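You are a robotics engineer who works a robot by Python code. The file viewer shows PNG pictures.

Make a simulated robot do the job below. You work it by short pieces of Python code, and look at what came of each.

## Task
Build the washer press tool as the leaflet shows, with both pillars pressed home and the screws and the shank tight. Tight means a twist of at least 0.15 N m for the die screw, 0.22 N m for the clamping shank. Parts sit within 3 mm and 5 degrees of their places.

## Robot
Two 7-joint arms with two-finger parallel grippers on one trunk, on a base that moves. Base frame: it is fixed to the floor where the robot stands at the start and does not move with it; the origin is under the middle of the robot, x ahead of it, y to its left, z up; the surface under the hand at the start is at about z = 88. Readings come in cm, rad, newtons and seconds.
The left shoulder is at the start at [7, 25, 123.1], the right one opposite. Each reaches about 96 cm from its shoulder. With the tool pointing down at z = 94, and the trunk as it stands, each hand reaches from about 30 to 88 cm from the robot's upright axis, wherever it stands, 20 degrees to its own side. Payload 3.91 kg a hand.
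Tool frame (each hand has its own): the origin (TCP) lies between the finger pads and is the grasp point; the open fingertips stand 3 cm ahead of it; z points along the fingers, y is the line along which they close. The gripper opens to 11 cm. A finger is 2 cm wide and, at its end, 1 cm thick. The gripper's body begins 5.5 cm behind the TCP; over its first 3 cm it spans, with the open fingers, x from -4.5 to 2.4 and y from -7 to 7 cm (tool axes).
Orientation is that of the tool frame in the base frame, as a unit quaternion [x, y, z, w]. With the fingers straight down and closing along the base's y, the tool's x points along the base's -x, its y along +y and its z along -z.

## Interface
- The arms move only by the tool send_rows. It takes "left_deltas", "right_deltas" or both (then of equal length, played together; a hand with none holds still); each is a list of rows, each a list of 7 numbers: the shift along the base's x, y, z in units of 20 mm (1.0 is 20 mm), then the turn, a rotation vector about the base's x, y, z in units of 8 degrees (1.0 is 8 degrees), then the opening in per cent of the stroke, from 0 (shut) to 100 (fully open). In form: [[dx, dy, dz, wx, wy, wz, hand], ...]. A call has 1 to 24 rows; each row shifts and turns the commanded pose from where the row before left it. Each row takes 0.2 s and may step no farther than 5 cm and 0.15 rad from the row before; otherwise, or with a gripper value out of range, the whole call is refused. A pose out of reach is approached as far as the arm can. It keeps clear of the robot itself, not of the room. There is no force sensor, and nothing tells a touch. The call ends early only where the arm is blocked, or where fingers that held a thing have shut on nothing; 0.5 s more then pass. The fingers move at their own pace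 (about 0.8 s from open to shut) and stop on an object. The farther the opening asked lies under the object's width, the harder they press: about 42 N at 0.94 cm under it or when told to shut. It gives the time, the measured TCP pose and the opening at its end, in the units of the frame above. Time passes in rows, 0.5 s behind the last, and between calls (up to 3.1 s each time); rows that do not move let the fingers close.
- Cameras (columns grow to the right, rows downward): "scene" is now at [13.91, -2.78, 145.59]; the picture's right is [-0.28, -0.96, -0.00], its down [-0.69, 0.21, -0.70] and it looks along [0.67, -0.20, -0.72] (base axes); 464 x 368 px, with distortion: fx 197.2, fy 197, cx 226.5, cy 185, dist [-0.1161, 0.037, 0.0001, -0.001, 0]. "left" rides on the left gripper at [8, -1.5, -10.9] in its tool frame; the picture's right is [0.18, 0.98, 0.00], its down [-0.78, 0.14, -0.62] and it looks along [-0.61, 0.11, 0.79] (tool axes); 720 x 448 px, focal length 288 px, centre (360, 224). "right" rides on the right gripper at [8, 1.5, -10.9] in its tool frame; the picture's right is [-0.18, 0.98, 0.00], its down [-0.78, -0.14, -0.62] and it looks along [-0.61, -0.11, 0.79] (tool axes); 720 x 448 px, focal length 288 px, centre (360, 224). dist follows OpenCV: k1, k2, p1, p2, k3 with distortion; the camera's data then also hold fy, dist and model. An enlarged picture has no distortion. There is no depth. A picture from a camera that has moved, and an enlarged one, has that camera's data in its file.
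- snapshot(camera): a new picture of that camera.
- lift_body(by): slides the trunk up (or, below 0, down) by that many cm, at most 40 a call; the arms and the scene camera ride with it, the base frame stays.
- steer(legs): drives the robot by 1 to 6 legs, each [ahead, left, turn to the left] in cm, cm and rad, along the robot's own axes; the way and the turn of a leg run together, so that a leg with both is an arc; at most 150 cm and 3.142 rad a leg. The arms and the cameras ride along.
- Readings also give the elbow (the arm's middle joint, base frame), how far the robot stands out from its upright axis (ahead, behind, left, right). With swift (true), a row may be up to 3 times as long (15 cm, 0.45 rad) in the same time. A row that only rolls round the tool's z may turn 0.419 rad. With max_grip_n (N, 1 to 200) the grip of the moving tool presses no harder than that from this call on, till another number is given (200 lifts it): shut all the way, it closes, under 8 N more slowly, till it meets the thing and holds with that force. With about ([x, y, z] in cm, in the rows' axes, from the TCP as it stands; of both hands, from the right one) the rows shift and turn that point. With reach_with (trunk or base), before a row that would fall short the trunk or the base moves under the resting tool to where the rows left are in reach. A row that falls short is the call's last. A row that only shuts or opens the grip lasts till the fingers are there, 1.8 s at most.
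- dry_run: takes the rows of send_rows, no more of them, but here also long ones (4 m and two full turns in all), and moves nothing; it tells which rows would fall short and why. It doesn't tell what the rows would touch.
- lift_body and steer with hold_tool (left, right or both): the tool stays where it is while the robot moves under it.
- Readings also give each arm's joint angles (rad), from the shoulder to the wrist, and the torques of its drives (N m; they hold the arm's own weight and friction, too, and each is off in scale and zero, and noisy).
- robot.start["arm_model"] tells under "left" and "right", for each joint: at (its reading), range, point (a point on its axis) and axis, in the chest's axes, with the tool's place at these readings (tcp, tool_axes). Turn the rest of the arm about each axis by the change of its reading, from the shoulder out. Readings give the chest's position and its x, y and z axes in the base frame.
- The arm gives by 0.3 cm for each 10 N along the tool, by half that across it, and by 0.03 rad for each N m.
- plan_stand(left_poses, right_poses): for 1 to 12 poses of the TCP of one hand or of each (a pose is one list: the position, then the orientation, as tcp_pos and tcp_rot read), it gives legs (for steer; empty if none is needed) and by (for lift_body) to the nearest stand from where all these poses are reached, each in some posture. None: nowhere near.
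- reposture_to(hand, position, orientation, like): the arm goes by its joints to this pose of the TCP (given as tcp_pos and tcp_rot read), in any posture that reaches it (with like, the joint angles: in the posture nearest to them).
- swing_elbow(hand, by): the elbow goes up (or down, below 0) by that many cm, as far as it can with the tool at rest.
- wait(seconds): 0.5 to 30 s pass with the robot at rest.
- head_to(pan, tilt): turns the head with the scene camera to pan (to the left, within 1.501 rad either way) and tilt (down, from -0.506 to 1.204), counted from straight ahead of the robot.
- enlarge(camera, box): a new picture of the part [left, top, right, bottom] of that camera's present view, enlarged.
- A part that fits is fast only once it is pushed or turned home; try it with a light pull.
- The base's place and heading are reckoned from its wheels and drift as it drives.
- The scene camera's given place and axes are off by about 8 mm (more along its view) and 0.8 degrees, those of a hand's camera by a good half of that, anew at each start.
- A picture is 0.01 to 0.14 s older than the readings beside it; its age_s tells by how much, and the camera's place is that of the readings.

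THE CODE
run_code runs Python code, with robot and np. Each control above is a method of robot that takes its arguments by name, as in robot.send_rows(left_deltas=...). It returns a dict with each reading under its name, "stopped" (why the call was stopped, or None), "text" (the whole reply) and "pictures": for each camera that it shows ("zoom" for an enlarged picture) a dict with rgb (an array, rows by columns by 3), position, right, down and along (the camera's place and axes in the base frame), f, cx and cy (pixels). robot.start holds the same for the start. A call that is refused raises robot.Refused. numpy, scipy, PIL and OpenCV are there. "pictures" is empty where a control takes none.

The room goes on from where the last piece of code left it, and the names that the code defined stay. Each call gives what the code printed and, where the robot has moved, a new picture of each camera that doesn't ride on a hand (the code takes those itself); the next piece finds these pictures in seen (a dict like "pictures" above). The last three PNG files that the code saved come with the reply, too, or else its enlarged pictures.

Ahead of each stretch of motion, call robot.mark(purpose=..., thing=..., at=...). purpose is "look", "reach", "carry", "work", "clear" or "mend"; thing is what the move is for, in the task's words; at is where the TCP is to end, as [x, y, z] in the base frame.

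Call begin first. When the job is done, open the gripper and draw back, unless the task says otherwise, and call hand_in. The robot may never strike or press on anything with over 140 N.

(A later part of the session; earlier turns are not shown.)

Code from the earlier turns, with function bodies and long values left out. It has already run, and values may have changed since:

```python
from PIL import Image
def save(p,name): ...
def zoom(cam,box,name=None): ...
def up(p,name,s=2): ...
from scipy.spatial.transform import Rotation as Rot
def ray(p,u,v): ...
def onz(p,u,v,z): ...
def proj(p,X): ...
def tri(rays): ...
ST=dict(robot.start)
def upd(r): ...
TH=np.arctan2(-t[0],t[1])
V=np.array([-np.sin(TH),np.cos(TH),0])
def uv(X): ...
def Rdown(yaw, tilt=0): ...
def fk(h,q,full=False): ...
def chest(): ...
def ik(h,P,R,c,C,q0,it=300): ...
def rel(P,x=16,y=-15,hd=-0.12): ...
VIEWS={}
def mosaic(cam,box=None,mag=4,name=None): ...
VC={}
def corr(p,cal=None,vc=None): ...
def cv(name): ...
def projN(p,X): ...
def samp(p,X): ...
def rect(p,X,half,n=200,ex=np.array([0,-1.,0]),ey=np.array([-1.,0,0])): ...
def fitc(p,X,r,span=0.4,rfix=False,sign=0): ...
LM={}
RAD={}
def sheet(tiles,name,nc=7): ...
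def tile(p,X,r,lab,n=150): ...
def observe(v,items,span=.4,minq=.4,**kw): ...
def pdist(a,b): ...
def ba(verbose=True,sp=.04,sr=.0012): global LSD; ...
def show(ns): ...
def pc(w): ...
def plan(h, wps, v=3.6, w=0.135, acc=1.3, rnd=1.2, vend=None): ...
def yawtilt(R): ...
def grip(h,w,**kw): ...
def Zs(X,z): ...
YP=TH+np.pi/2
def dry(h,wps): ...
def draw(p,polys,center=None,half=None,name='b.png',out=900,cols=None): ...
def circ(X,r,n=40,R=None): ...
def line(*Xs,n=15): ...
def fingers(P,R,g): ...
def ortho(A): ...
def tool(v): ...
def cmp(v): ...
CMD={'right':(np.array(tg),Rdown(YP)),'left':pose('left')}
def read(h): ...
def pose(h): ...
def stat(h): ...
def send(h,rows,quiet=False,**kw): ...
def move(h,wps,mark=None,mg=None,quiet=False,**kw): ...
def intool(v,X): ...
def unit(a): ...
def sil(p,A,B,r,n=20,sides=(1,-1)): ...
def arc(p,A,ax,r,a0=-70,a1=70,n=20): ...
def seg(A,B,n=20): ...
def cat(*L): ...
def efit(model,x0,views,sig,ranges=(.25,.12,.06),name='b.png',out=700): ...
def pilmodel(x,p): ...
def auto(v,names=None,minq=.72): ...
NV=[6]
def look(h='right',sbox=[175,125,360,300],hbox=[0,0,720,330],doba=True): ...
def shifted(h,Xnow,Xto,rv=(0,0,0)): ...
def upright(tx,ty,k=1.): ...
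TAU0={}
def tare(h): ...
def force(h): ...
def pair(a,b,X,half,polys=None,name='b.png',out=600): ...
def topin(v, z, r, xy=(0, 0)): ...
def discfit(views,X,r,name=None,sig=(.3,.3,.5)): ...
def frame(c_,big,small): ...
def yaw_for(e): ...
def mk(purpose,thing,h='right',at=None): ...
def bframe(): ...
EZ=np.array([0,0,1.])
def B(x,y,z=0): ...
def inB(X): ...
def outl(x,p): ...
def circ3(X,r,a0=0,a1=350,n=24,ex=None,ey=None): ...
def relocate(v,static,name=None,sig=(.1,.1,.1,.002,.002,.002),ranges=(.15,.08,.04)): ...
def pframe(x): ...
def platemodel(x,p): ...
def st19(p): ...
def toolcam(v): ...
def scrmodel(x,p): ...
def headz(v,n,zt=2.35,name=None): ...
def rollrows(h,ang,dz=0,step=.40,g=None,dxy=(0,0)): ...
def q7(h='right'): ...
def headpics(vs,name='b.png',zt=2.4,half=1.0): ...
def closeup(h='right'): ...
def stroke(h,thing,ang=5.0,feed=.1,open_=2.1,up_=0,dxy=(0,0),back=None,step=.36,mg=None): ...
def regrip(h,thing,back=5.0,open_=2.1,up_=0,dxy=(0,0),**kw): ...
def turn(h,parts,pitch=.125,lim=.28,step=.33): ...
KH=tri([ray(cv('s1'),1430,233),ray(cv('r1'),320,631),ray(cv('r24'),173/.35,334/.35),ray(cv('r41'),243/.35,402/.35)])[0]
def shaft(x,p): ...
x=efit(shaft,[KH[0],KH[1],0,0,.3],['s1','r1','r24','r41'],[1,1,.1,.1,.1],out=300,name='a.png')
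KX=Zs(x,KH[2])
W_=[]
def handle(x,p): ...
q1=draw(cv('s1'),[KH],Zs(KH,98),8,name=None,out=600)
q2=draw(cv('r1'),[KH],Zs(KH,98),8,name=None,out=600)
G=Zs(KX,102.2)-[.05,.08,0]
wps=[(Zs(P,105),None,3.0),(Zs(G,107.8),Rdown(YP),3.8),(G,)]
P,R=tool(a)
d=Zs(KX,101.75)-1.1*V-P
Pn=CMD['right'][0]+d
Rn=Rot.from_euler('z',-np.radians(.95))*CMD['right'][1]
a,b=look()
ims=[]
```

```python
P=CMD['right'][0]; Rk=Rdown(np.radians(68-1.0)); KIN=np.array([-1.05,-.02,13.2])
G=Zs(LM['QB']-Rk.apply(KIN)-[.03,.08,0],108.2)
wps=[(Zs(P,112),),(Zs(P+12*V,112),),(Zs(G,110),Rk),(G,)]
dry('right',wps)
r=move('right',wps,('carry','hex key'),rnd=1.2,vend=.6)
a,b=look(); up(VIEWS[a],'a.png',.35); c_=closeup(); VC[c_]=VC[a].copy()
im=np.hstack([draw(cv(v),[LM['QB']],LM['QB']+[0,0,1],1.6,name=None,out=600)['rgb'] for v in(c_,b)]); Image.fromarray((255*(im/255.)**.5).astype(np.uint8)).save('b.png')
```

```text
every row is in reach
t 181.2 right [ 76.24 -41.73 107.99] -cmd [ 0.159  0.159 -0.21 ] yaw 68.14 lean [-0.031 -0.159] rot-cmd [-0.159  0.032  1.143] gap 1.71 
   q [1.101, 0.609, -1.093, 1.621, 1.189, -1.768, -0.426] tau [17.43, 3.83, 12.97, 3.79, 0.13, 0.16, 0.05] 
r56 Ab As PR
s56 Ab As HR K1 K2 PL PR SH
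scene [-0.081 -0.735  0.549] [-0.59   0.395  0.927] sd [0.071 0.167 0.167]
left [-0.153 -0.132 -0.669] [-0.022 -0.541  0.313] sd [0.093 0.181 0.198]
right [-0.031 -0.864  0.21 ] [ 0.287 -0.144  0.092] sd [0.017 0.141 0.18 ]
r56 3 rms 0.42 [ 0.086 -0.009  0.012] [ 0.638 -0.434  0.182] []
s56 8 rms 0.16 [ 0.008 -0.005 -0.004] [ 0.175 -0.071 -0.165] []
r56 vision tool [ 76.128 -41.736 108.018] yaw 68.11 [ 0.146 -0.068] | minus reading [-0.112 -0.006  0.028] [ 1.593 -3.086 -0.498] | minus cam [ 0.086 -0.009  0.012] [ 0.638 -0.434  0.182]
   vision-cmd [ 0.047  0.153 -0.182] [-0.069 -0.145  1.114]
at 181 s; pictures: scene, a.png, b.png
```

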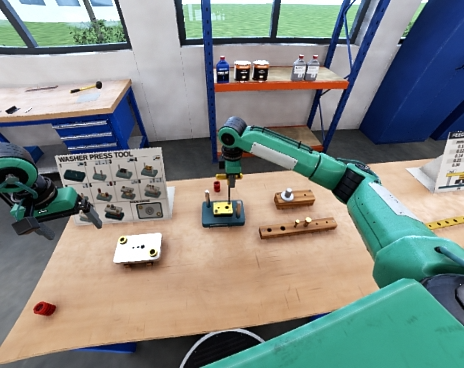

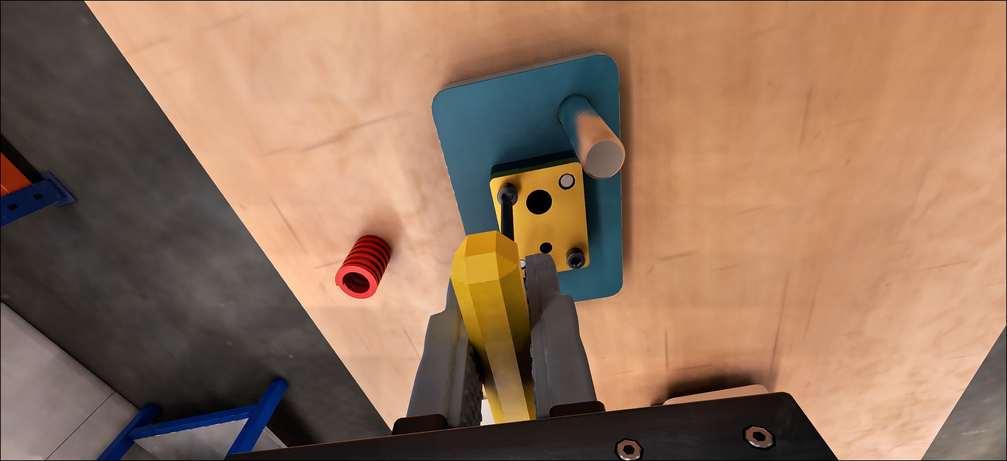

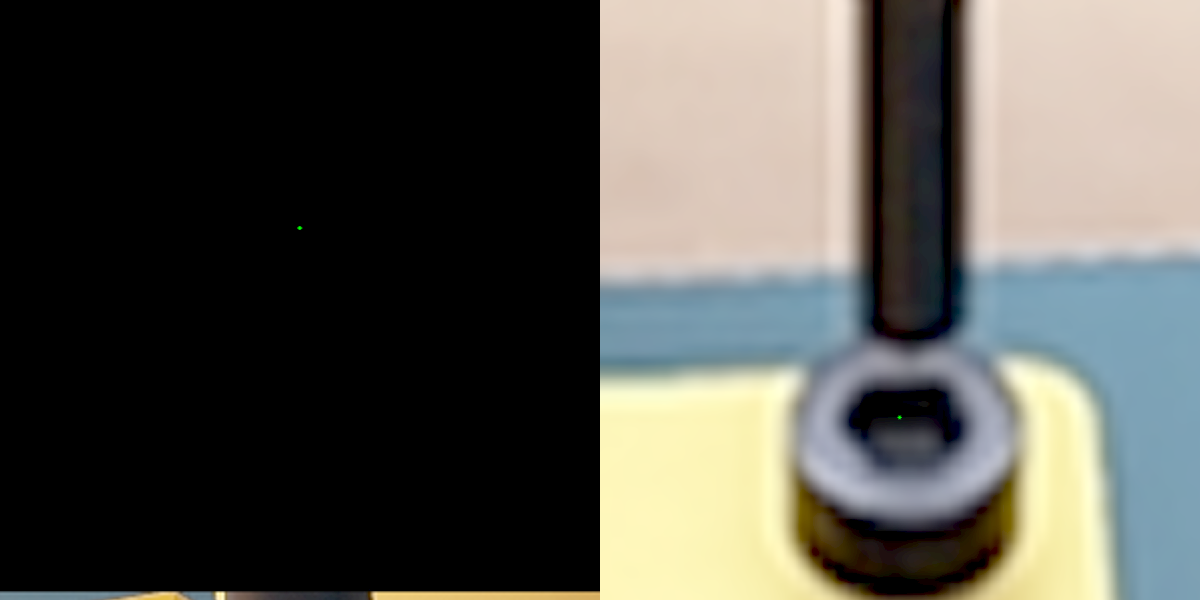

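```python
def closeat(cam,X,like=None,n=1):
    NV[0]+=1; v='c'+str(NV[0]); s=robot.snapshot(camera=cam)['pictures'][cam]; s['cam']=cam; u_,v_=proj(corr(s),X)
    acc=[mosaic(cam,[u_-10,v_-10,u_+10,v_+10],6,v)['rgb'].astype(float) for i in range(n)]; VIEWS[v]['rgb']=np.round(np.mean(acc,0)).astype(np.uint8)
    if like: VC[v]=VC[like].copy()
    return v
def gam(vs,X,half,polys=None,out=500,name='b.png',g=.5):
    im=np.hstack([draw(cv(v),polys or [X],X,half,name=None,out=out)['rgb'] for v in vs]); Image.fromarray((255*(im/255.)**g).astype(np.uint8)).save(name)
c1=closeat('right',LM['QB']+[0,0,.8],a,3)
p=mosaic('left',[0,20,330,200],4,'l57'); auto('l57'); ba(['l57'],.06,.0012); VC[c1]=VC[a].copy(); c2=closeat('left',LM['QB']+[0,0,.8],'l57',3)
gam([c1,c2],LM['QB']+[0,0,.8],1.3,[circ(LM['QB'],.63)],out=600)
```

```text
l57 As HL Tb Tm Ts UR
scene [-0.082 -0.734  0.555] [-0.592  0.396  0.929] sd [0.071 0.167 0.166]
left [-0.055 -0.189 -0.736] [-0.048 -0.508  0.264] sd [0.082 0.17  0.193]
right [-0.031 -0.867  0.214] [ 0.287 -0.145  0.094] sd [0.017 0.141 0.179]
l57 6 rms 0.30 [-0.065  0.103  0.017] [-0.256  0.33   0.989] []
at 181 s; pictures: b.png
```

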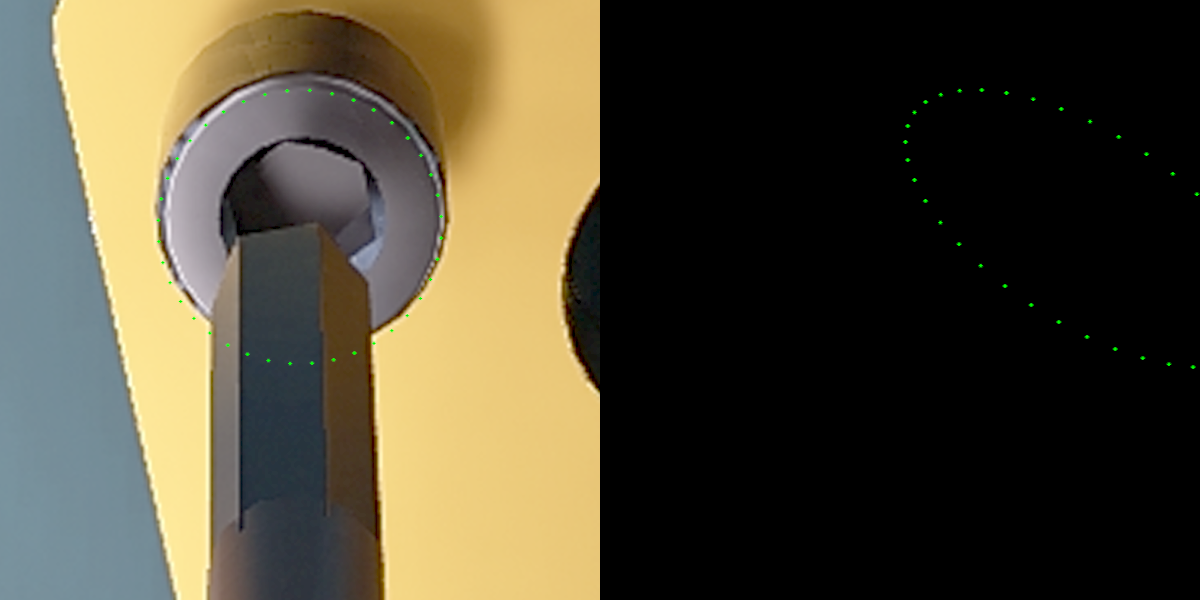

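```python
def hexpts(A,r,ph,ax=None): an=ph+np.arange(7)*np.pi/3; return A+r*np.stack([np.cos(an),np.sin(an),0*an],1)
def keymodel(x,p):
    A=np.array(x[:3]); ax=unit(np.array([x[3],x[4],1]))
    if p['cam']=='scene': return cat(sil(p,A+2.5*ax,A+6*ax,.33),arc(p,A,ax,.31,-40,40,8))
    H=hexpts(A,x[6],x[5]); d=unit(Zs(p['position']-A,0)); L=[sil(p,A+3*ax,A+4.5*ax,.338,10)]
    for i in range(6):
        if unit(H[i]+H[i+1]-2*A)@d>.25: L.append(seg(.85*H[i]+.15*H[i+1],.15*H[i]+.85*H[i+1],8))
        if unit(H[i]-A)@d>-.35: L.append(seg(H[i]+.2*ax,H[i]+1.8*ax,12))
    return cat(*L)
def sockmodel(x,p): return cat(arc(p,x[:3],EZ,.385,-85,85,24),arc(p,x[:3]-.04*EZ,EZ,.645,-110,110,24)) if p['cam']!='scene' else cat(arc(p,x[:3]-.04*EZ,EZ,.64,-150,150,30),arc(p,x[:3]-.8*EZ,EZ,.65,-70,70,20))
P,R=tool(a); yw=np.radians(yawtilt(R)[0])
xk=efit(keymodel,list(P+R.apply([-1.05,-.02,13.0]))+[0,0,yw+np.pi/6,.335],[c1,b],[1,1,1,.02,.02,.1,.02],ranges=(.12,.08,.04),out=450,name='a.png')
xs=efit(sockmodel,LM['QB'],[c1,b],[1,1,1],ranges=(.1,.06,.04),out=450)
print('tip-socket',xk[:3]-xs,'in tool',intool(a,xk[:3]),'phase-yaw',np.degrees(xk[5]-yw),'socket over plate',xs[2]-LM['Ab'][2])
LM['QB']=xs
im=np.hstack([rect(cv(c1),xs,.8,481,np.array([1.,0,0]),np.array([0,-1.,0])),rect(cv(a),LM['QF'],.8,481,np.array([1.,0,0]),np.array([0,-1.,0]))]); Image.fromarray((255*(im/255.)**.5).astype(np.uint8)).save('c.png')
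```

```text
Traceback (most recent call last):
  File "code69", line 12, in <module>
    xk=efit(keymodel,list(P+R.apply([-1.05,-.02,13.0]))+[0,0,yw+np.pi/6,.335],[c1,b],[1,1,1,.02,.02,.1,.02],ranges=(.12,.08,.04),out=450,name='a.png')
  File "code24", line 29, in efit
    s=least_squares(g,x,x_scale=np.minimum(sig,.1)); x=s.x
  File "code24", line 28, in g
    def g(x): r=f(x); return np.r_[np.sign(r)*np.sqrt(2*np.log1p(r*r/2)),(x-x0)/np.array(sig)]
                ~^^^
  File "code24", line 27, in f
    def f(x): return np.concatenate([((projN(Ps[v],model(x,Ps[v])[0])-e)*nr).sum(1)*w for v,(e,nr,w) in E.items()])
                                       ~~~~~~~~~~~~~~~~~~~~~~~~~~~~~~^~
ValueError: operands could not be broadcast together with shapes (84,2) (92,2)
at 181 s; pictures: none, as the robot has not moved
```

```python
def keymodel(x,p):
    A=np.array(x[:3]); ax=unit(np.array([x[3],x[4],1]))
    if p['cam']=='scene': return cat(sil(p,A+2.5*ax,A+6*ax,.33),arc(p,A,ax,.31,-40,40,8))
    H=hexpts(A,x[6],x[5]+np.pi/3); L=[sil(p,A+3*ax,A+4.3*ax,.338,10)]
    for i in range(3): L.append(seg(.85*H[i]+.15*H[i+1],.15*H[i]+.85*H[i+1],8))
    for i in range(4): L.append(seg(H[i]+.2*ax,H[i]+1.8*ax,12))
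    return cat(*L)
xk=efit(keymodel,list(P+R.apply([-1.05,-.02,13.0]))+[0,0,yw+np.pi/6,.335],[c1,b],[1,1,1,.02,.02,.1,.02],ranges=(.12,.08,.04),out=450,name='a.png')
xs=efit(sockmodel,LM['QB'],[c1,b],[1,1,1],ranges=(.1,.06,.04),out=450)
print('tip-socket',xk[:3]-xs,'in tool',intool(a,xk[:3]),'phase-yaw',np.degrees(xk[5]-yw),'socket over plate',xs[2]-LM['Ab'][2])
LM['QB']=xs
im=np.hstack([rect(cv(c1),xs,.8,481,np.array([1.,0,0]),np.array([0,-1.,0])),rect(cv(a),LM['QF'],.8,481,np.array([1.,0,0]),np.array([0,-1.,0]))]); Image.fromarray((255*(im/255.)**.5).astype(np.uint8)).save('c.png')
```

```text
fit [ 76.544 -40.931  94.931  -0.004   0.007   1.702   0.346] inl 0.99 sd [0.005 0.007 0.017 0.001 0.002 0.008 0.002]
fit [ 76.514 -40.866  94.03 ] inl 0.84 sd [0.003 0.003 0.009]
tip-socket [ 0.029 -0.064  0.901] in tool [-0.905 -0.048 13.087] phase-yaw 29.41744924926477 socket over plate 0.8493667557200268
at 181 s; pictures: a.png, b.png, c.png
```

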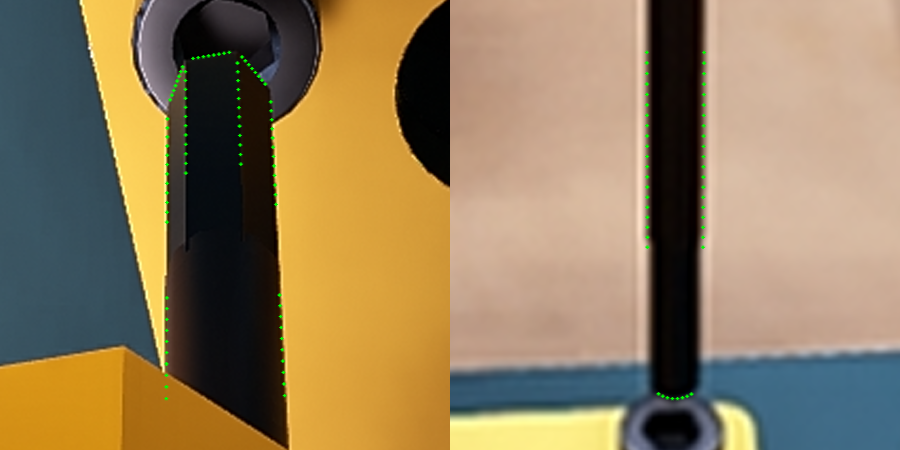

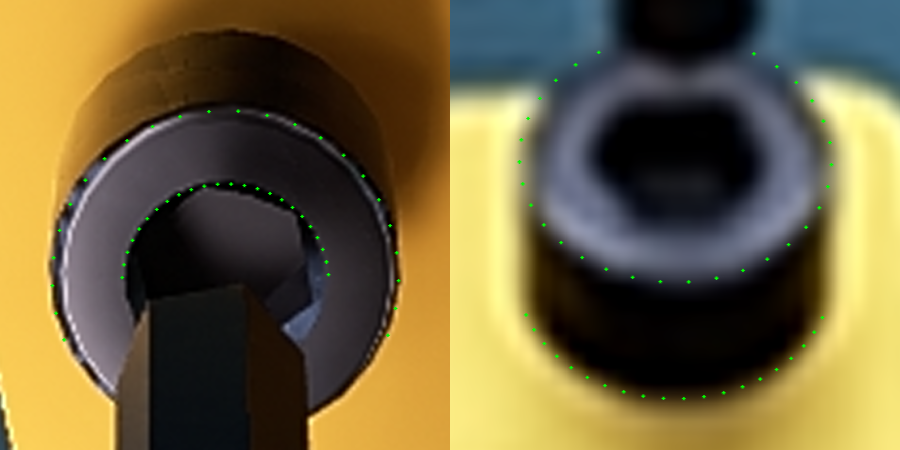

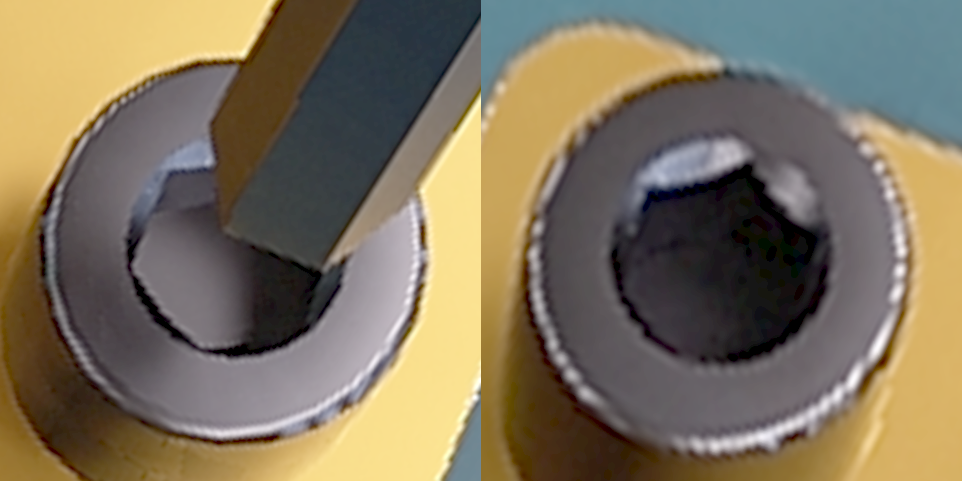

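```python
KIN=intool(a,xk[:3])
rv=(Rot.from_euler('z',np.radians(30.6))*Rot.from_rotvec(upright(xk[3],xk[4],.8))).as_rotvec()
r=move('right',[shifted('right',xk[:3],xs+[0,0,.25],rv)],('carry','hex key'),v=1.0,acc=.6,w=.12)
def keycheck(n,name='b.png'):
    global a,b,xk,xs,c1
    a,b=look(); c1=closeat('right',LM[n]+[0,0,.8],a,2); P,R=tool(a); yw=np.radians(yawtilt(R)[0]); T=P+R.apply(KIN)
    xk=efit(keymodel,list(T)+[0,0,yw+np.pi/6,.346],[c1,b],[.3,.3,.03,.02,.02,.02,.005],ranges=(.12,.08,.04),name=None)
    xs=efit(sockmodel,LM[n],[c1,b],[.3,.3,.03],ranges=(.1,.06,.04),name=None)
    print('tip-socket',xk[:3]-xs,'rigid',T-xs,'in tool',intool(a,xk[:3]),'phase',np.degrees(xk[5])%60)
    gam([c1,b],xs+[0,0,.4],1.3,[circ(xs,.64),line(*hexpts(xk[:3],.346,xk[5]),n=6)],out=450,name=name)
keycheck('QB')
```

```text
t 183.1 right [ 76.75 -41.68 107.37] -cmd [ 0.077  0.286 -0.175] yaw 98.11 lean [-0.41   0.052] rot-cmd [-0.115  0.108  0.514] gap 1.69 
   q [1.131, 0.609, -1.145, 1.587, 1.215, -1.73, -0.958] tau [18.46, 3.21, 12.0, 3.12, -0.05, -0.05, 0.08] 
r60 Ab PR
s60 Ab As HL HR K1 K2 PL PR SH
scene [-0.094 -0.732  0.554] [-0.591  0.403  0.922] sd [0.07  0.167 0.166]
left [-0.051 -0.194 -0.735] [-0.05  -0.51   0.259] sd [0.082 0.17  0.193]
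right [-0.033 -0.867  0.212] [ 0.292 -0.143  0.092] sd [0.017 0.141 0.179]
r60 2 rms 0.30 [-0.002 -0.104 -0.014] [-0.506 -0.321 -0.005] []
s60 9 rms 0.24 [ 0.011 -0.008 -0.005] [ 0.053  0.065 -0.041] []
r60 vision tool [ 76.757 -41.9   107.416] yaw 98.20 [-0.408  0.056] | minus reading [ 0.007 -0.22   0.046] [ 0.078 -0.043  1.508] | minus cam [-0.002 -0.104 -0.014] [-0.506 -0.321 -0.005]
   vision-cmd [ 0.084  0.066 -0.129] [-0.111  0.106  0.6  ]
fit [ 76.577 -40.96   94.268   0.003   0.001   2.234   0.349] inl 0.96 sd [0.002 0.008 0.018 0.001 0.002 0.007 0.002]
fit [ 76.498 -40.867  94.034] inl 0.95 sd [0.002 0.003 0.007]
tip-socket [ 0.078 -0.093  0.234] rigid [ 0.084 -0.118  0.297] in tool [-0.93  -0.047 13.15 ] phase 8.002396261543879
at 183 s; pictures: scene, b.png
```

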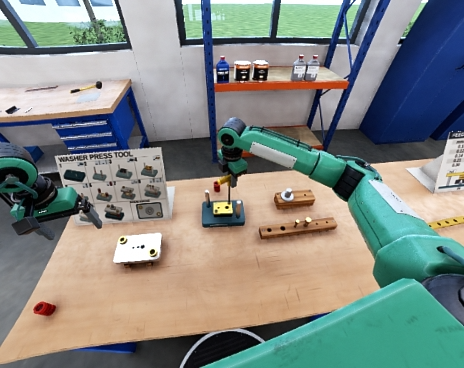

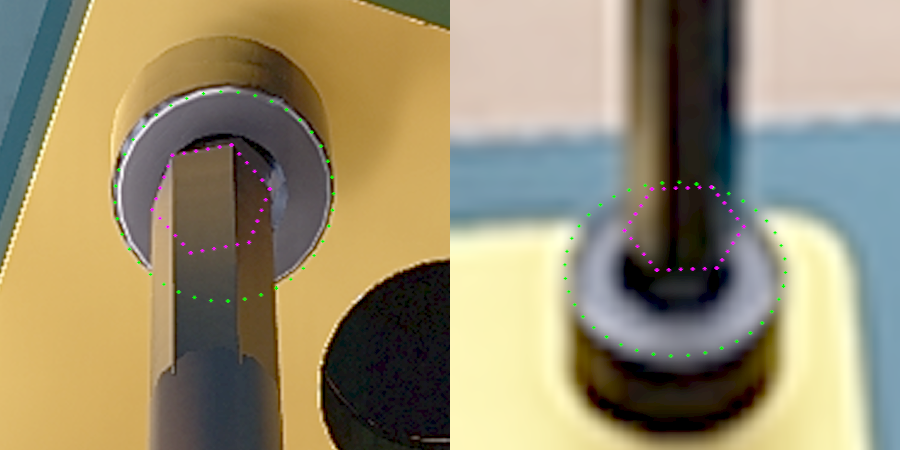

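```python
r=move('right',[(CMD['right'][0]+[-.08,.10,-.1],)],('carry','hex key'),v=.3,acc=.4)
keycheck('QB')
```

```text
t 183.7 right [ 76.6 -41.7 107.3] -cmd [ 0.007  0.166 -0.145] yaw 98.60 lean [-0.497  0.125] rot-cmd [-0.038  0.194  0.999] gap 1.69 
   q [1.129, 0.611, -1.147, 1.592, 1.215, -1.73, -0.963] tau [17.83, 4.11, 12.04, 3.74, -0.02, 0.13, 0.06] 
r62 Ab PR
s62 Ab As HL HR K1 K2 PL PR SH
scene [-0.113 -0.731  0.546] [-0.586  0.413  0.913] sd [0.069 0.166 0.166]
left [-0.045 -0.198 -0.738] [-0.052 -0.515  0.251] sd [0.082 0.17  0.193]
right [-0.036 -0.861  0.202] [ 0.297 -0.144  0.085] sd [0.017 0.14  0.179]
r62 2 rms 0.71 [ 0.05  -0.148 -0.005] [-0.588 -0.917 -0.071] []
s62 9 rms 0.21 [ 0.009 -0.007 -0.003] [ 0.079  0.04  -0.132] []
r62 vision tool [ 76.611 -41.758 107.238] yaw 98.57 [-0.451  0.072] | minus reading [ 0.011 -0.058 -0.062] [-0.928 -0.809 -0.584] | minus cam [ 0.05  -0.148 -0.005] [-0.588 -0.917 -0.071]
   vision-cmd [ 0.018  0.108 -0.208] [-0.092  0.148  0.965]
fit [ 76.419 -40.851  94.177   0.002   0.003   2.244   0.347] inl 0.96 sd [0.002 0.008 0.017 0.001 0.002 0.008 0.002]
fit [ 76.477 -40.861  94.058] inl 0.92 sd [0.003 0.003 0.007]
tip-socket [-0.058  0.01   0.119] rigid [-0.056  0.021  0.095] in tool [-0.895 -0.044 13.063] phase 8.56183842949656
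at 184 s; pictures: scene, b.png
```

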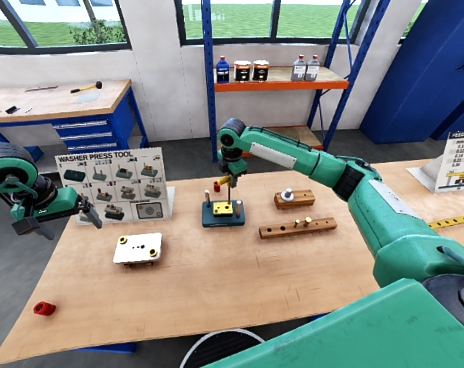

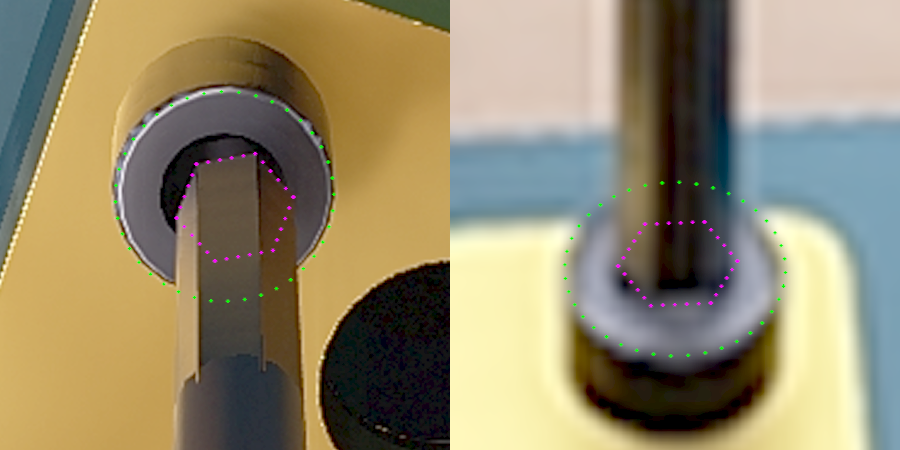

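```python
tare('right'); P=CMD['right'][0]
r=move('right',[(P+[.045,-.005,-.1],),(P+[.05,-.005,-.68],)],('work','hex key'),v=.2,acc=.3,rnd=.02); F=force('right')
def keydepth(n):
    global a,b,c1
    a,b=look(); c1=closeat('right',LM[n]+[0,0,.8],a,2); P,R=tool(a); T=P+R.apply(KIN); print('rigid tip - socket',T-LM[n]); gam([c1,b],LM[n]+[0,0,.4],1.3,[LM[n]],out=400)
keydepth('QB')
```

```text
t 184.9 right [ 76.7  -41.66 107.07] -cmd [0.057 0.211 0.305] yaw 98.51 lean [-0.473 -0.198] rot-cmd [-0.362  0.172  0.913] gap 1.69 
   q [1.127, 0.606, -1.148, 1.583, 1.21, -1.728, -0.965] tau [14.3, 2.12, 8.53, 2.55, 0.21, 0.27, 0.05] 
   force on the world [-0.111  1.555 -8.287] dtau [-3.53 -1.99 -3.51 -1.19  0.23  0.14 -0.01]
r64 Ab PR
s64 Ab As HR K1 K2 PL PR SH
scene [-0.131 -0.727  0.548] [-0.584  0.425  0.907] sd [0.069 0.166 0.166]
left [-0.042 -0.207 -0.729] [-0.056 -0.522  0.243] sd [0.082 0.17  0.192]
right [-0.035 -0.863  0.201] [ 0.293 -0.144  0.083] sd [0.017 0.14  0.178]
r64 2 rms 0.66 [-0.056 -0.051  0.042] [ 0.464 -0.395  0.219] []
s64 8 rms 0.16 [ 0.011 -0.006 -0.007] [ 0.141 -0.121 -0.133] []
r64 vision tool [ 76.68  -41.749 107.092] yaw 98.61 [-0.379 -0.172] | minus reading [-0.02  -0.089  0.022] [ 0.464 -1.622  1.724] | minus cam [-0.056 -0.051  0.042] [ 0.464 -0.395  0.219]
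   vision-cmd [0.037 0.122 0.327] [-0.336  0.079  1.011]
rigid tip - socket [-0.009 -0.02  -0.027]
at 185 s; pictures: scene, b.png
```

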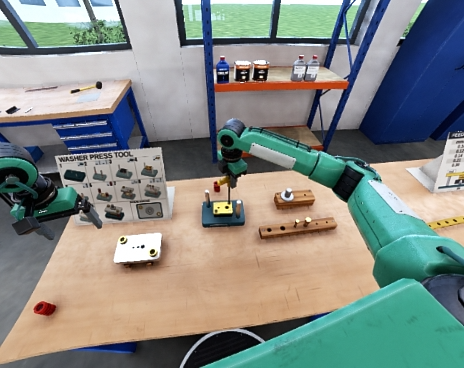

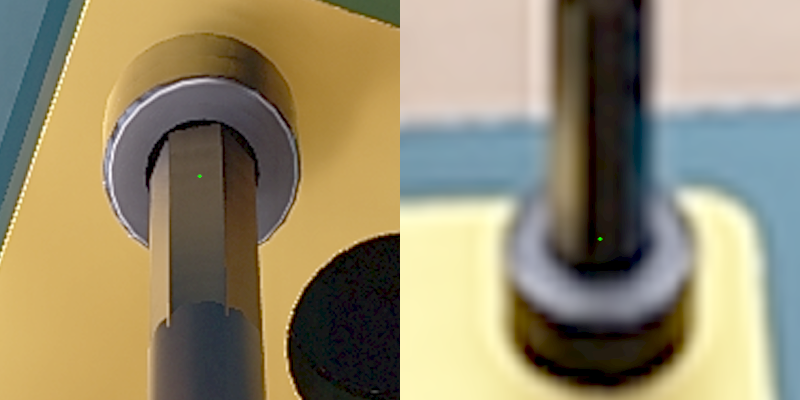

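```python
def keyturn(deg,dz=0,n=None,dxy=(0,0),thing='die screw'):
    P,R=CMD['right']; T=P+R.apply(KIN); n=n or max(1,int(np.ceil(abs(deg)/4))); rows=[]; Rc=Rot.from_euler('z',-np.radians(deg)/n); d=np.array([dxy[0],dxy[1],dz])/n
    for i in range(n):
        Pn=T+Rc.apply(P-T)+d; T=T+d; rows.append(list((Pn-P)/2)+[0,0,-deg/n/8,0]); P=Pn
    mk('work',thing,at=P); r=send('right',rows); force('right'); return r
r=keyturn(6,n=3); keydepth('QB')
```

```text
t 185.8 right [ 76.6  -41.73 107.03] -cmd [0.056 0.151 0.265] yaw 92.59 lean [-0.245  0.075] rot-cmd [-0.121 -0.039  0.993] gap 1.69 
   q [1.117, 0.607, -1.134, 1.59, 1.203, -1.731, -0.862] tau [14.55, 2.51, 9.38, 3.26, 0.0, 0.41, 0.06] 
   force on the world [ 0.919  1.496 -6.937] dtau [-3.28 -1.6  -2.66 -0.48  0.02  0.28  0.  ]
r66 Ab PR
s66 Ab As HL K1 K2 PL PR SH
scene [-0.128 -0.726  0.548] [-0.583  0.423  0.909] sd [0.068 0.166 0.166]
left [-0.043 -0.205 -0.731] [-0.054 -0.52   0.245] sd [0.082 0.17  0.192]
right [-0.037 -0.862  0.202] [ 0.295 -0.143  0.083] sd [0.017 0.14  0.178]
r66 2 rms 0.34 [ 0.024 -0.    -0.003] [-0.492  0.033 -0.255] []
s66 8 rms 0.15 [0.005 0.003 0.001] [ 0.108 -0.199 -0.228] []
r66 vision tool [ 76.553 -41.805 107.032] yaw 92.53 [-0.231  0.174] | minus reading [-0.047 -0.075  0.002] [ 1.721 -0.235 -1.187] | minus cam [ 0.024 -0.    -0.003] [-0.492  0.033 -0.255]
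   vision-cmd [0.01  0.076 0.266] [-0.022 -0.053  0.925]
rigid tip - socket [-0.005  0.008 -0.083]
at 186 s; pictures: scene, b.png
```

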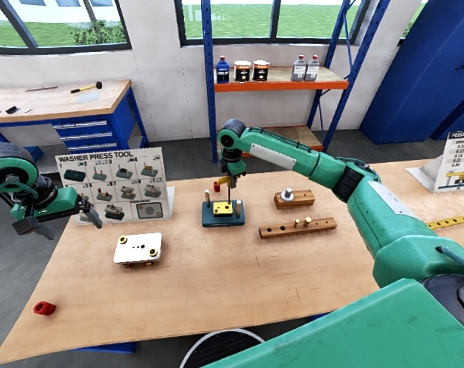

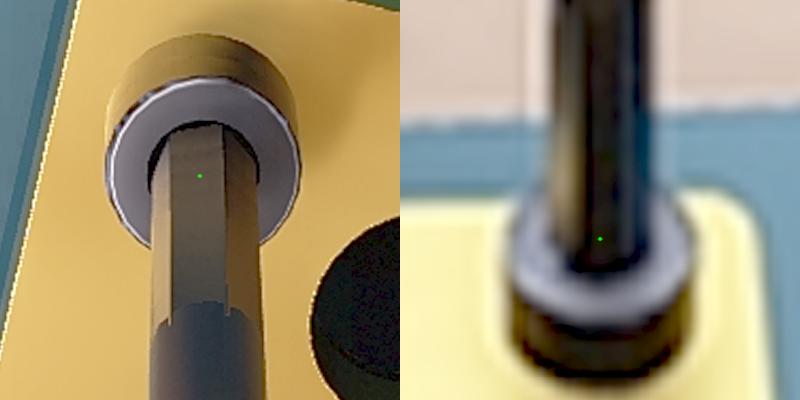

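```python
for i in range(4):
    r=keyturn(8,n=3)
    if ST['right_joint torques'][6]>.25 or read('right')[0][2]<106.8 or ST['stopped']: break
keydepth('QB')
```

```text
t 186.8 right [ 76.55 -41.73 107.11] -cmd [0.139 0.147 0.345] yaw 84.57 lean [-0.331 -0.146] rot-cmd [-0.38   0.08   0.971] gap 1.69 
   q [1.107, 0.604, -1.119, 1.595, 1.192, -1.742, -0.724] tau [14.64, 3.27, 8.53, 2.85, -0.08, 0.42, 0.11] 
   force on the world [ 1.261  1.027 -8.352] dtau [-3.19 -0.84 -3.51 -0.89 -0.06  0.29  0.05]
t 187.8 right [ 76.39 -41.69 106.83] -cmd [0.11  0.165 0.065] yaw 76.60 lean [-0.161  0.019] rot-cmd [-0.248 -0.057  1.004] gap 1.69 
   q [1.089, 0.604, -1.105, 1.602, 1.178, -1.747, -0.583] tau [16.42, 2.26, 11.03, 4.24, 0.5, 0.57, 0.05] 
   force on the world [-0.159  3.45  -2.473] dtau [-1.41 -1.85 -1.01  0.5   0.52  0.44 -0.01]
t 188.8 right [ 76.32 -41.68 106.73] -cmd [ 0.167  0.135 -0.035] yaw 68.40 lean [-0.224  0.125] rot-cmd [-0.17   0.046  0.798] gap 1.69 
   q [1.077, 0.599, -1.087, 1.604, 1.168, -1.759, -0.443] tau [16.4, 2.68, 10.73, 3.63, 0.08, 0.27, 0.12] 
   force on the world [ 0.152  1.207 -3.111] dtau [-1.43 -1.43 -1.31 -0.11  0.1   0.14  0.06]
r68 Ab PR
s68 Ab As HL HR K1 K2 PL PR SH
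scene [-0.143 -0.725  0.547] [-0.584  0.432  0.904] sd [0.068 0.166 0.166]
left [-0.037 -0.213 -0.722] [-0.056 -0.524  0.239] sd [0.082 0.17  0.192]
right [-0.038 -0.867  0.203] [ 0.298 -0.139  0.086] sd [0.016 0.14  0.178]
r68 2 rms 0.76 [-0.103 -0.112 -0.06 ] [0.556 0.238 0.792] []
s68 9 rms 0.20 [ 0.009 -0.007 -0.007] [ 0.07   0.025 -0.242] []
r68 vision tool [ 76.21  -41.723 106.726] yaw 68.42 [-0.241  0.062] | minus reading [-0.11  -0.043 -0.004] [-1.094  0.295  0.342] | minus cam [-0.103 -0.112 -0.06 ] [0.556 0.238 0.792]
   vision-cmd [ 0.057  0.092 -0.039] [-0.232  0.063  0.817]
rigid tip - socket [ 0.019 -0.019 -0.392]
at 189 s; pictures: scene, b.png
```

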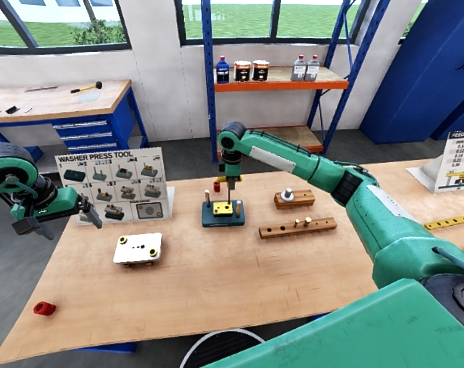

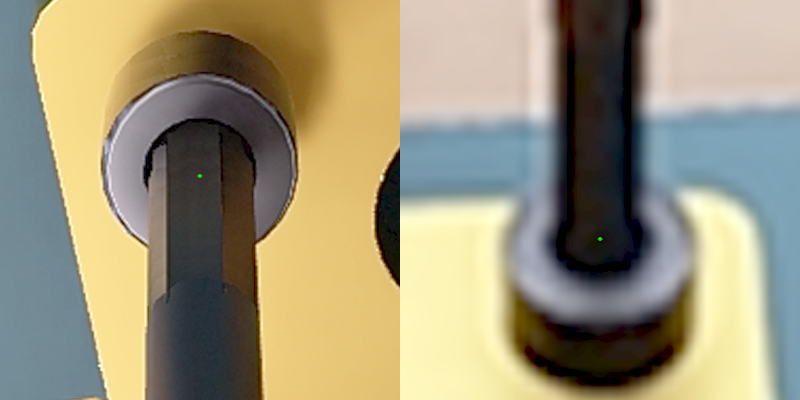

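```python
r=keyturn(6,dz=-.2,n=3)
for i in range(8):
    if ST['right_joint torques'][6]>.38 or ST['stopped']: break
    r=keyturn(4 if ST['right_joint torques'][6]<.2 else 2.5,n=2)
keydepth('QB')
```

```text
t 189.8 right [ 76.09 -41.74 106.65] -cmd [0.028 0.034 0.085] yaw 62.42 lean [-0.178  0.294] rot-cmd [-0.018  0.031  0.819] gap 1.69 
   q [1.077, 0.604, -1.089, 1.606, 1.175, -1.751, -0.342] tau [14.82, 1.15, 9.07, 3.01, 0.16, 0.36, 0.16] 
   force on the world [ 0.328  2.156 -7.094] dtau [-3.01 -2.96 -2.97 -0.73  0.18  0.23  0.1 ]
t 190.6 right [ 75.96 -41.59 106.7 ] -cmd [-0.044  0.151  0.135] yaw 58.82 lean [0. 0.] rot-cmd [-0.322 -0.124  1.222] gap 1.69 
   q [1.072, 0.6, -1.084, 1.609, 1.166, -1.758, -0.274] tau [15.28, 2.53, 9.23, 2.81, 0.47, 0.57, 0.21] 
   force on the world [ 0.21   3.067 -6.732] dtau [-2.55 -1.58 -2.81 -0.93  0.49  0.44  0.15]
t 191.4 right [ 75.92 -41.55 106.7 ] -cmd [-0.049  0.169  0.135] yaw 56.46 lean [-0.155  0.047] rot-cmd [-0.279  0.044  1.362] gap 1.69 
   q [1.068, 0.599, -1.079, 1.611, 1.161, -1.761, -0.234] tau [15.38, 2.96, 10.03, 2.67, 0.23, 0.42, 0.24] 
   force on the world [ 0.478  1.764 -5.612] dtau [-2.45 -1.15 -2.01 -1.07  0.25  0.29  0.18]
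t 191.9 right [ 76.09 -41.62 106.54] -cmd [ 0.154  0.075 -0.025] yaw 54.26 lean [-0.154  0.05 ] rot-cmd [-0.28   0.057  1.658] gap 1.69 
   q [1.065, 0.599, -1.073, 1.613, 1.157, -1.763, -0.197] tau [14.43, 3.26, 9.22, 2.92, 0.23, 0.42, 0.22] 
   force on the world [ 0.313  1.867 -7.272] dtau [-3.4  -0.85 -2.82 -0.82  0.25  0.29  0.16]
t 192.6 right [ 76.04 -41.48 106.67] -cmd [0.137 0.189 0.105] yaw 51.34 lean [0.207 0.099] rot-cmd [-0.239 -0.289  1.235] gap 1.69 
   q [1.059, 0.597, -1.068, 1.62, 1.152, -1.768, -0.143] tau [14.46, 0.99, 8.89, 3.83, 0.59, 0.3, 0.26] 
   force on the world [-1.534  3.427 -6.561] dtau [-3.37 -3.12 -3.15  0.09  0.61  0.17  0.2 ]
t 193.2 right [ 76.01 -41.45 106.67] -cmd [0.139 0.193 0.105] yaw 49.29 lean [ 0.152 -0.056] rot-cmd [-0.397 -0.219  1.686] gap 1.69 
   q [1.056, 0.595, -1.063, 1.621, 1.148, -1.77, -0.106] tau [13.46, 1.58, 8.46, 4.26, 0.78, 0.24, 0.37] 
   force on the world [-2.572  3.797 -7.339] dtau [-4.37 -2.53 -3.58  0.52  0.8   0.11  0.31]
t 193.8 right [ 75.99 -41.45 106.67] -cmd [0.15  0.164 0.105] yaw 46.77 lean [0.165 0.196] rot-cmd [-0.148 -0.221  1.673] gap 1.69 
   q [1.052, 0.595, -1.056, 1.621, 1.147, -1.773, -0.065] tau [13.58, 0.88, 8.89, 3.7, 0.83, 0.31, 0.3] 
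   force on the world [-2.222  4.141 -7.12 ] dtau [-4.25 -3.23 -3.15 -0.04  0.85  0.18  0.24]
t 194.6 right [ 75.93 -41.52 106.69] -cmd [0.119 0.065 0.125] yaw 44.16 lean [0.169 0.192] rot-cmd [-0.153 -0.209  1.555] gap 1.69 
   q [1.047, 0.593, -1.049, 1.621, 1.143, -1.777, -0.019] tau [13.96, 3.26, 9.29, 3.36, 0.1, 0.4, 0.43] 
   force on the world [ 0.466  1.646 -7.308] dtau [-3.87 -0.85 -2.75 -0.38  0.12  0.27  0.37]
r70 Ab As Tb Tm Ts UR
s70 Ab As HL HR K1 K2 PL PR SH
scene [-0.115 -0.723  0.569] [-0.598  0.412  0.916] sd [0.066 0.166 0.165]
left [-0.003 -0.152 -0.719] [-0.031 -0.533  0.307] sd [0.079 0.169 0.19 ]
right [-0.038 -0.885  0.229] [ 0.3   -0.14   0.066] sd [0.016 0.14  0.178]
r70 6 rms 0.29 [0.018 0.006 0.018] [-0.868 -0.138  3.545] []
s70 9 rms 0.19 [ 0.007 -0.008 -0.004] [ 0.045 -0.022 -0.161] []
r70 vision tool [ 75.82  -41.524 106.787] yaw 44.29 [0.013 0.054] | minus reading [-0.11  -0.004  0.097] [-2.418  2.729  2.286] | minus cam [0.018 0.006 0.018] [-0.868 -0.138  3.545]
   vision-cmd [0.008 0.061 0.222] [-0.29  -0.051  1.687]
rigid tip - socket [-0.01  -0.048 -0.33 ]
at 195 s; pictures: scene, b.png
```

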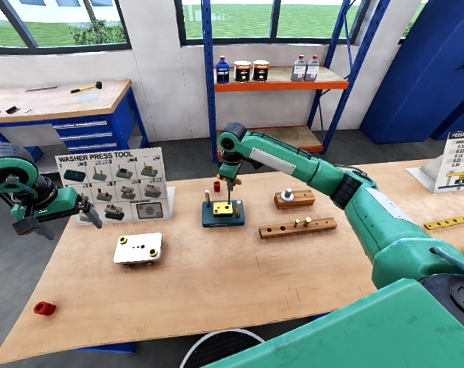

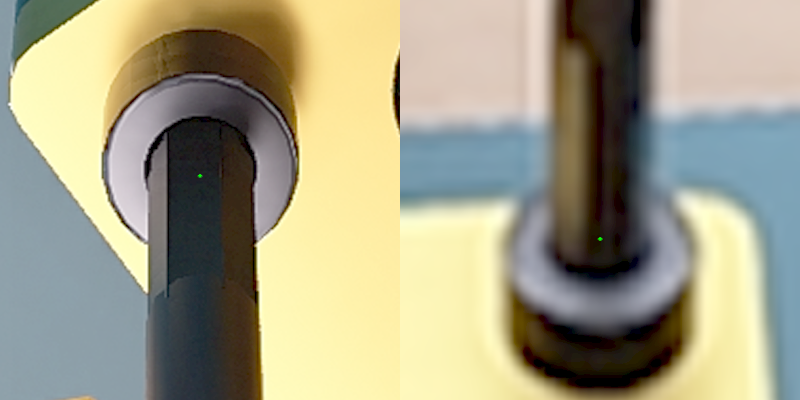

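```python
xq=efit(sockmodel,LM['QF'],['r56','r42','r53','s56'],[1,1,.1],ranges=(.1,.06,.04),name=None); LM['QF']=xq; print(xq-LM['QB'])
P,R=CMD['right']; T=P+R.apply(KIN); R1=Rot.from_euler('z',np.radians(1.5))*R; R2=Rot.from_euler('z',np.radians(79.0-yawtilt(R)[0]))*R
T2=Zs(T+xq-LM['QB'],xq[2]+.55+.15)
wps=[(T+[0,0,.2]-R1.apply(KIN),R1),(T+[0,0,1.9]-R1.apply(KIN),R1),(T2+[0,0,.7]-R2.apply(KIN),R2),(T2-R2.apply(KIN),R2)]
r=move('right',wps,('carry','hex key'),v=1.6,acc=.5,rnd=.25,w=.13)
keycheck('QF')
im=np.hstack([rect(cv(a),LM['QB'],.8,401,np.array([1.,0,0]),np.array([0,-1.,0]))]); Image.fromarray((255*(im/255.)**.5).astype(np.uint8)).save('c.png')
```

```text
fit [ 74.927 -34.457  93.977] inl 0.92 sd [0.002 0.001 0.003]
[-1.588  6.409 -0.054]
t 197.0 right [ 74.86 -35.37 107.68] -cmd [ 0.112  0.088 -0.081] yaw 79.77 lean [-0.045  0.411] rot-cmd [ 0.155 -0.19   0.772] gap 1.69 
   q [1.101, 0.517, -1.129, 1.658, 1.176, -1.777, -0.501] tau [17.8, 2.16, 12.19, 4.21, 0.07, 0.11, 0.14] 
r72 Ab As PL
s72 Ab As HL HR K1 K2 PL PR SH
scene [-0.099 -0.722  0.57 ] [-0.601  0.4    0.923] sd [0.065 0.166 0.165]
left [-0.002 -0.149 -0.725] [-0.032 -0.525  0.314] sd [0.079 0.169 0.19 ]
right [-0.035 -0.893  0.233] [ 0.294 -0.149  0.058] sd [0.016 0.14  0.178]
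r72 3 rms 0.46 [-0.033 -0.055 -0.013] [-0.781 -0.37   0.563] []
s72 9 rms 0.33 [ 0.008 -0.011 -0.   ] [ 0.121  0.101 -0.171] []
r72 vision tool [ 74.779 -35.366 107.651] yaw 79.70 [-0.004  0.291] | minus reading [-0.081  0.004 -0.029] [-2.099 -0.708 -1.315] | minus cam [-0.033 -0.055 -0.013] [-0.781 -0.37   0.563]
   vision-cmd [ 0.032  0.092 -0.11 ] [ 0.035 -0.23   0.697]
fit [ 74.947 -34.424  94.498   0.002  -0.003   1.9     0.349] inl 0.94 sd [0.004 0.01  0.024 0.001 0.002 0.007 0.002]
fit [ 74.921 -34.443  93.992] inl 0.88 sd [0.003 0.004 0.009]
tip-socket [0.026 0.02  0.506] rigid [0.066 0.026 0.577] in tool [-0.891 -0.009 13.158] phase 48.88235265411579
at 197 s; pictures: scene, b.png, c.png
```

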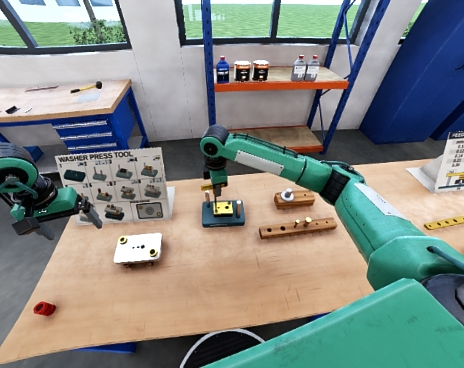

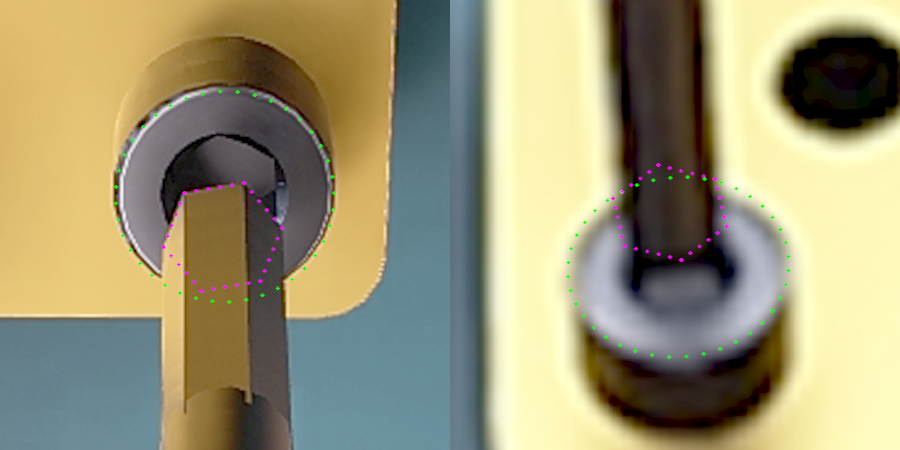

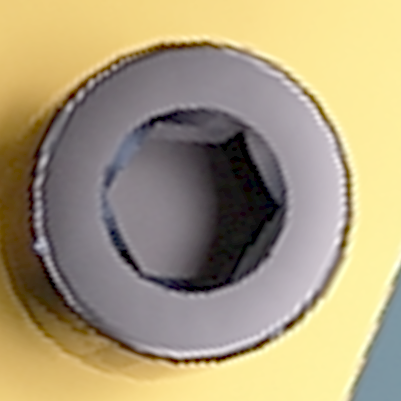

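```python
tare('right'); TAU0['right'][6]=.07; P=CMD['right'][0]
r=move('right',[(P+[-.03,-.015,-.35],),(P+[-.03,-.015,-1.17],)],('work','hex key'),v=.3,acc=.3,rnd=.02); F=force('right')
keydepth('QF')
```

```text
t 198.2 right [ 74.89 -35.5  106.69] -cmd [ 0.172 -0.027  0.099] yaw 79.77 lean [0.029 0.323] rot-cmd [ 0.067 -0.263  0.772] gap 1.69 
   q [1.089, 0.517, -1.136, 1.653, 1.162, -1.763, -0.506] tau [15.4, 1.95, 9.83, 3.43, 0.05, 0.22, 0.05] 
   force on the world [ 0.45   0.499 -5.865] dtau [-2.4  -0.21 -2.36 -0.78 -0.02  0.11 -0.02]
r74 Ab As PL
s74 Ab As HL HR K1 K2 PR SH
scene [-0.102 -0.721  0.572] [-0.6    0.402  0.922] sd [0.064 0.166 0.165]
left [-0.003 -0.152 -0.723] [-0.035 -0.527  0.313] sd [0.079 0.169 0.19 ]
right [-0.034 -0.893  0.233] [ 0.293 -0.149  0.059] sd [0.016 0.14  0.178]
r74 3 rms 0.32 [-0.     0.023  0.002] [ 0.183  0.036 -0.286] []
s74 8 rms 0.16 [ 0.016 -0.008 -0.012] [-0.005 -0.027  0.133] []
r74 vision tool [ 74.725 -35.406 106.72 ] yaw 79.77 [0.074 0.269] | minus reading [-0.165  0.094  0.03 ] [-0.938 -0.789 -0.116] | minus cam [-0.     0.023  0.002] [ 0.183  0.036 -0.286]
   vision-cmd [0.008 0.067 0.13 ] [ 0.013 -0.308  0.766]
rigid tip - socket [ 0.024 -0.005 -0.339]
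at 198 s; pictures: scene, b.png
```

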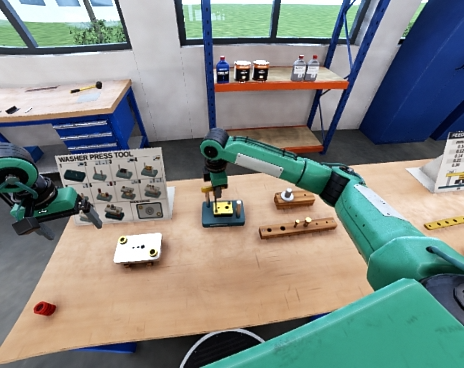

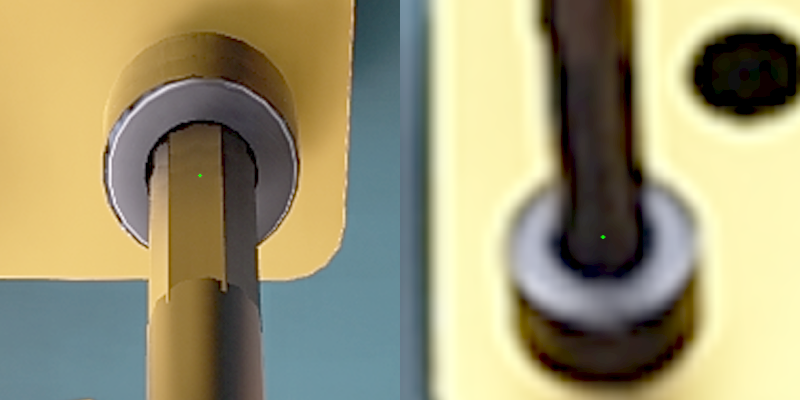

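```python
r=keyturn(16,n=5)
for i in range(6):
    t7=ST['right_joint torques'][6]
    if t7>.38 or ST['stopped']: break
    r=keyturn(7 if t7<.25 else 4,n=2)
keydepth('QF')
```

```text
t 199.7 right [ 74.59 -35.26 106.7 ] -cmd [0.124 0.131 0.109] yaw 64.01 lean [0.073 0.316] rot-cmd [ 0.006 -0.229  1.011] gap 1.69 
   q [1.063, 0.508, -1.101, 1.658, 1.141, -1.789, -0.237] tau [15.65, 1.76, 9.88, 2.89, -0.13, 0.13, 0.21] 
   force on the world [ 0.934 -0.293 -6.006] dtau [-2.15 -0.4  -2.31 -1.32 -0.2   0.02  0.14]
t 200.4 right [ 74.49 -35.24 106.76] -cmd [0.126 0.093 0.169] yaw 57.49 lean [0.201 0.11 ] rot-cmd [-0.218 -0.318  1.486] gap 1.69 
   q [1.059, 0.508, -1.1, 1.665, 1.136, -1.789, -0.12] tau [14.71, 2.3, 10.35, 3.09, 0.23, -0.04, 0.34] 
   force on the world [-0.941 -0.165 -5.347] dtau [-3.09  0.14 -1.84 -1.12  0.16 -0.15  0.27]
t 201.0 right [ 74.45 -35.21 106.76] -cmd [0.14  0.085 0.169] yaw 53.75 lean [0.101 0.308] rot-cmd [-0.026 -0.199  1.745] gap 1.69 
   q [1.052, 0.506, -1.091, 1.667, 1.131, -1.796, -0.056] tau [15.05, 2.41, 9.72, 3.43, 0.16, -0.15, 0.37] 
   force on the world [-1.252 -0.583 -5.607] dtau [-2.75  0.25 -2.47 -0.78  0.09 -0.26  0.3 ]
t 201.6 right [ 74.46 -35.16 106.83] -cmd [0.202 0.093 0.239] yaw 49.80 lean [0.056 0.152] rot-cmd [-0.187 -0.129  1.799] gap 1.69 
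   q [1.045, 0.503, -1.082, 1.669, 1.124, -1.803, 0.012] tau [14.09, 1.68, 8.59, 3.76, 0.48, 0.0, 0.44] 
   force on the world [-2.116  1.1   -7.578] dtau [-3.71 -0.48 -3.6  -0.45  0.41 -0.11  0.37]
r76 Ab As PR Tb Tm UR
s76 Ab As HL HR K1 K2 PL PR SH
scene [-0.097 -0.719  0.58 ] [-0.604  0.4    0.927] sd [0.063 0.165 0.165]
left [ 0.008 -0.127 -0.712] [-0.016 -0.537  0.334] sd [0.077 0.168 0.189]
right [-0.036 -0.893  0.239] [ 0.307 -0.144  0.052] sd [0.016 0.14  0.177]
r76 6 rms 0.36 [-0.014  0.003  0.02 ] [-0.715  0.689  3.336] []
s76 9 rms 0.15 [ 0.004 -0.003 -0.006] [ 0.069 -0.189 -0.248] []
r76 vision tool [ 74.314 -35.187 106.716] yaw 49.95 [0.111 0.171] | minus reading [-0.146 -0.027 -0.114] [ 0.32  -0.97   2.688] | minus cam [-0.014  0.003  0.02 ] [-0.715  0.689  3.336]
   vision-cmd [0.056 0.066 0.126] [-0.169 -0.185  1.953]
rigid tip - socket [ 0.032 -0.028 -0.344]
at 202 s; pictures: scene, b.png
```

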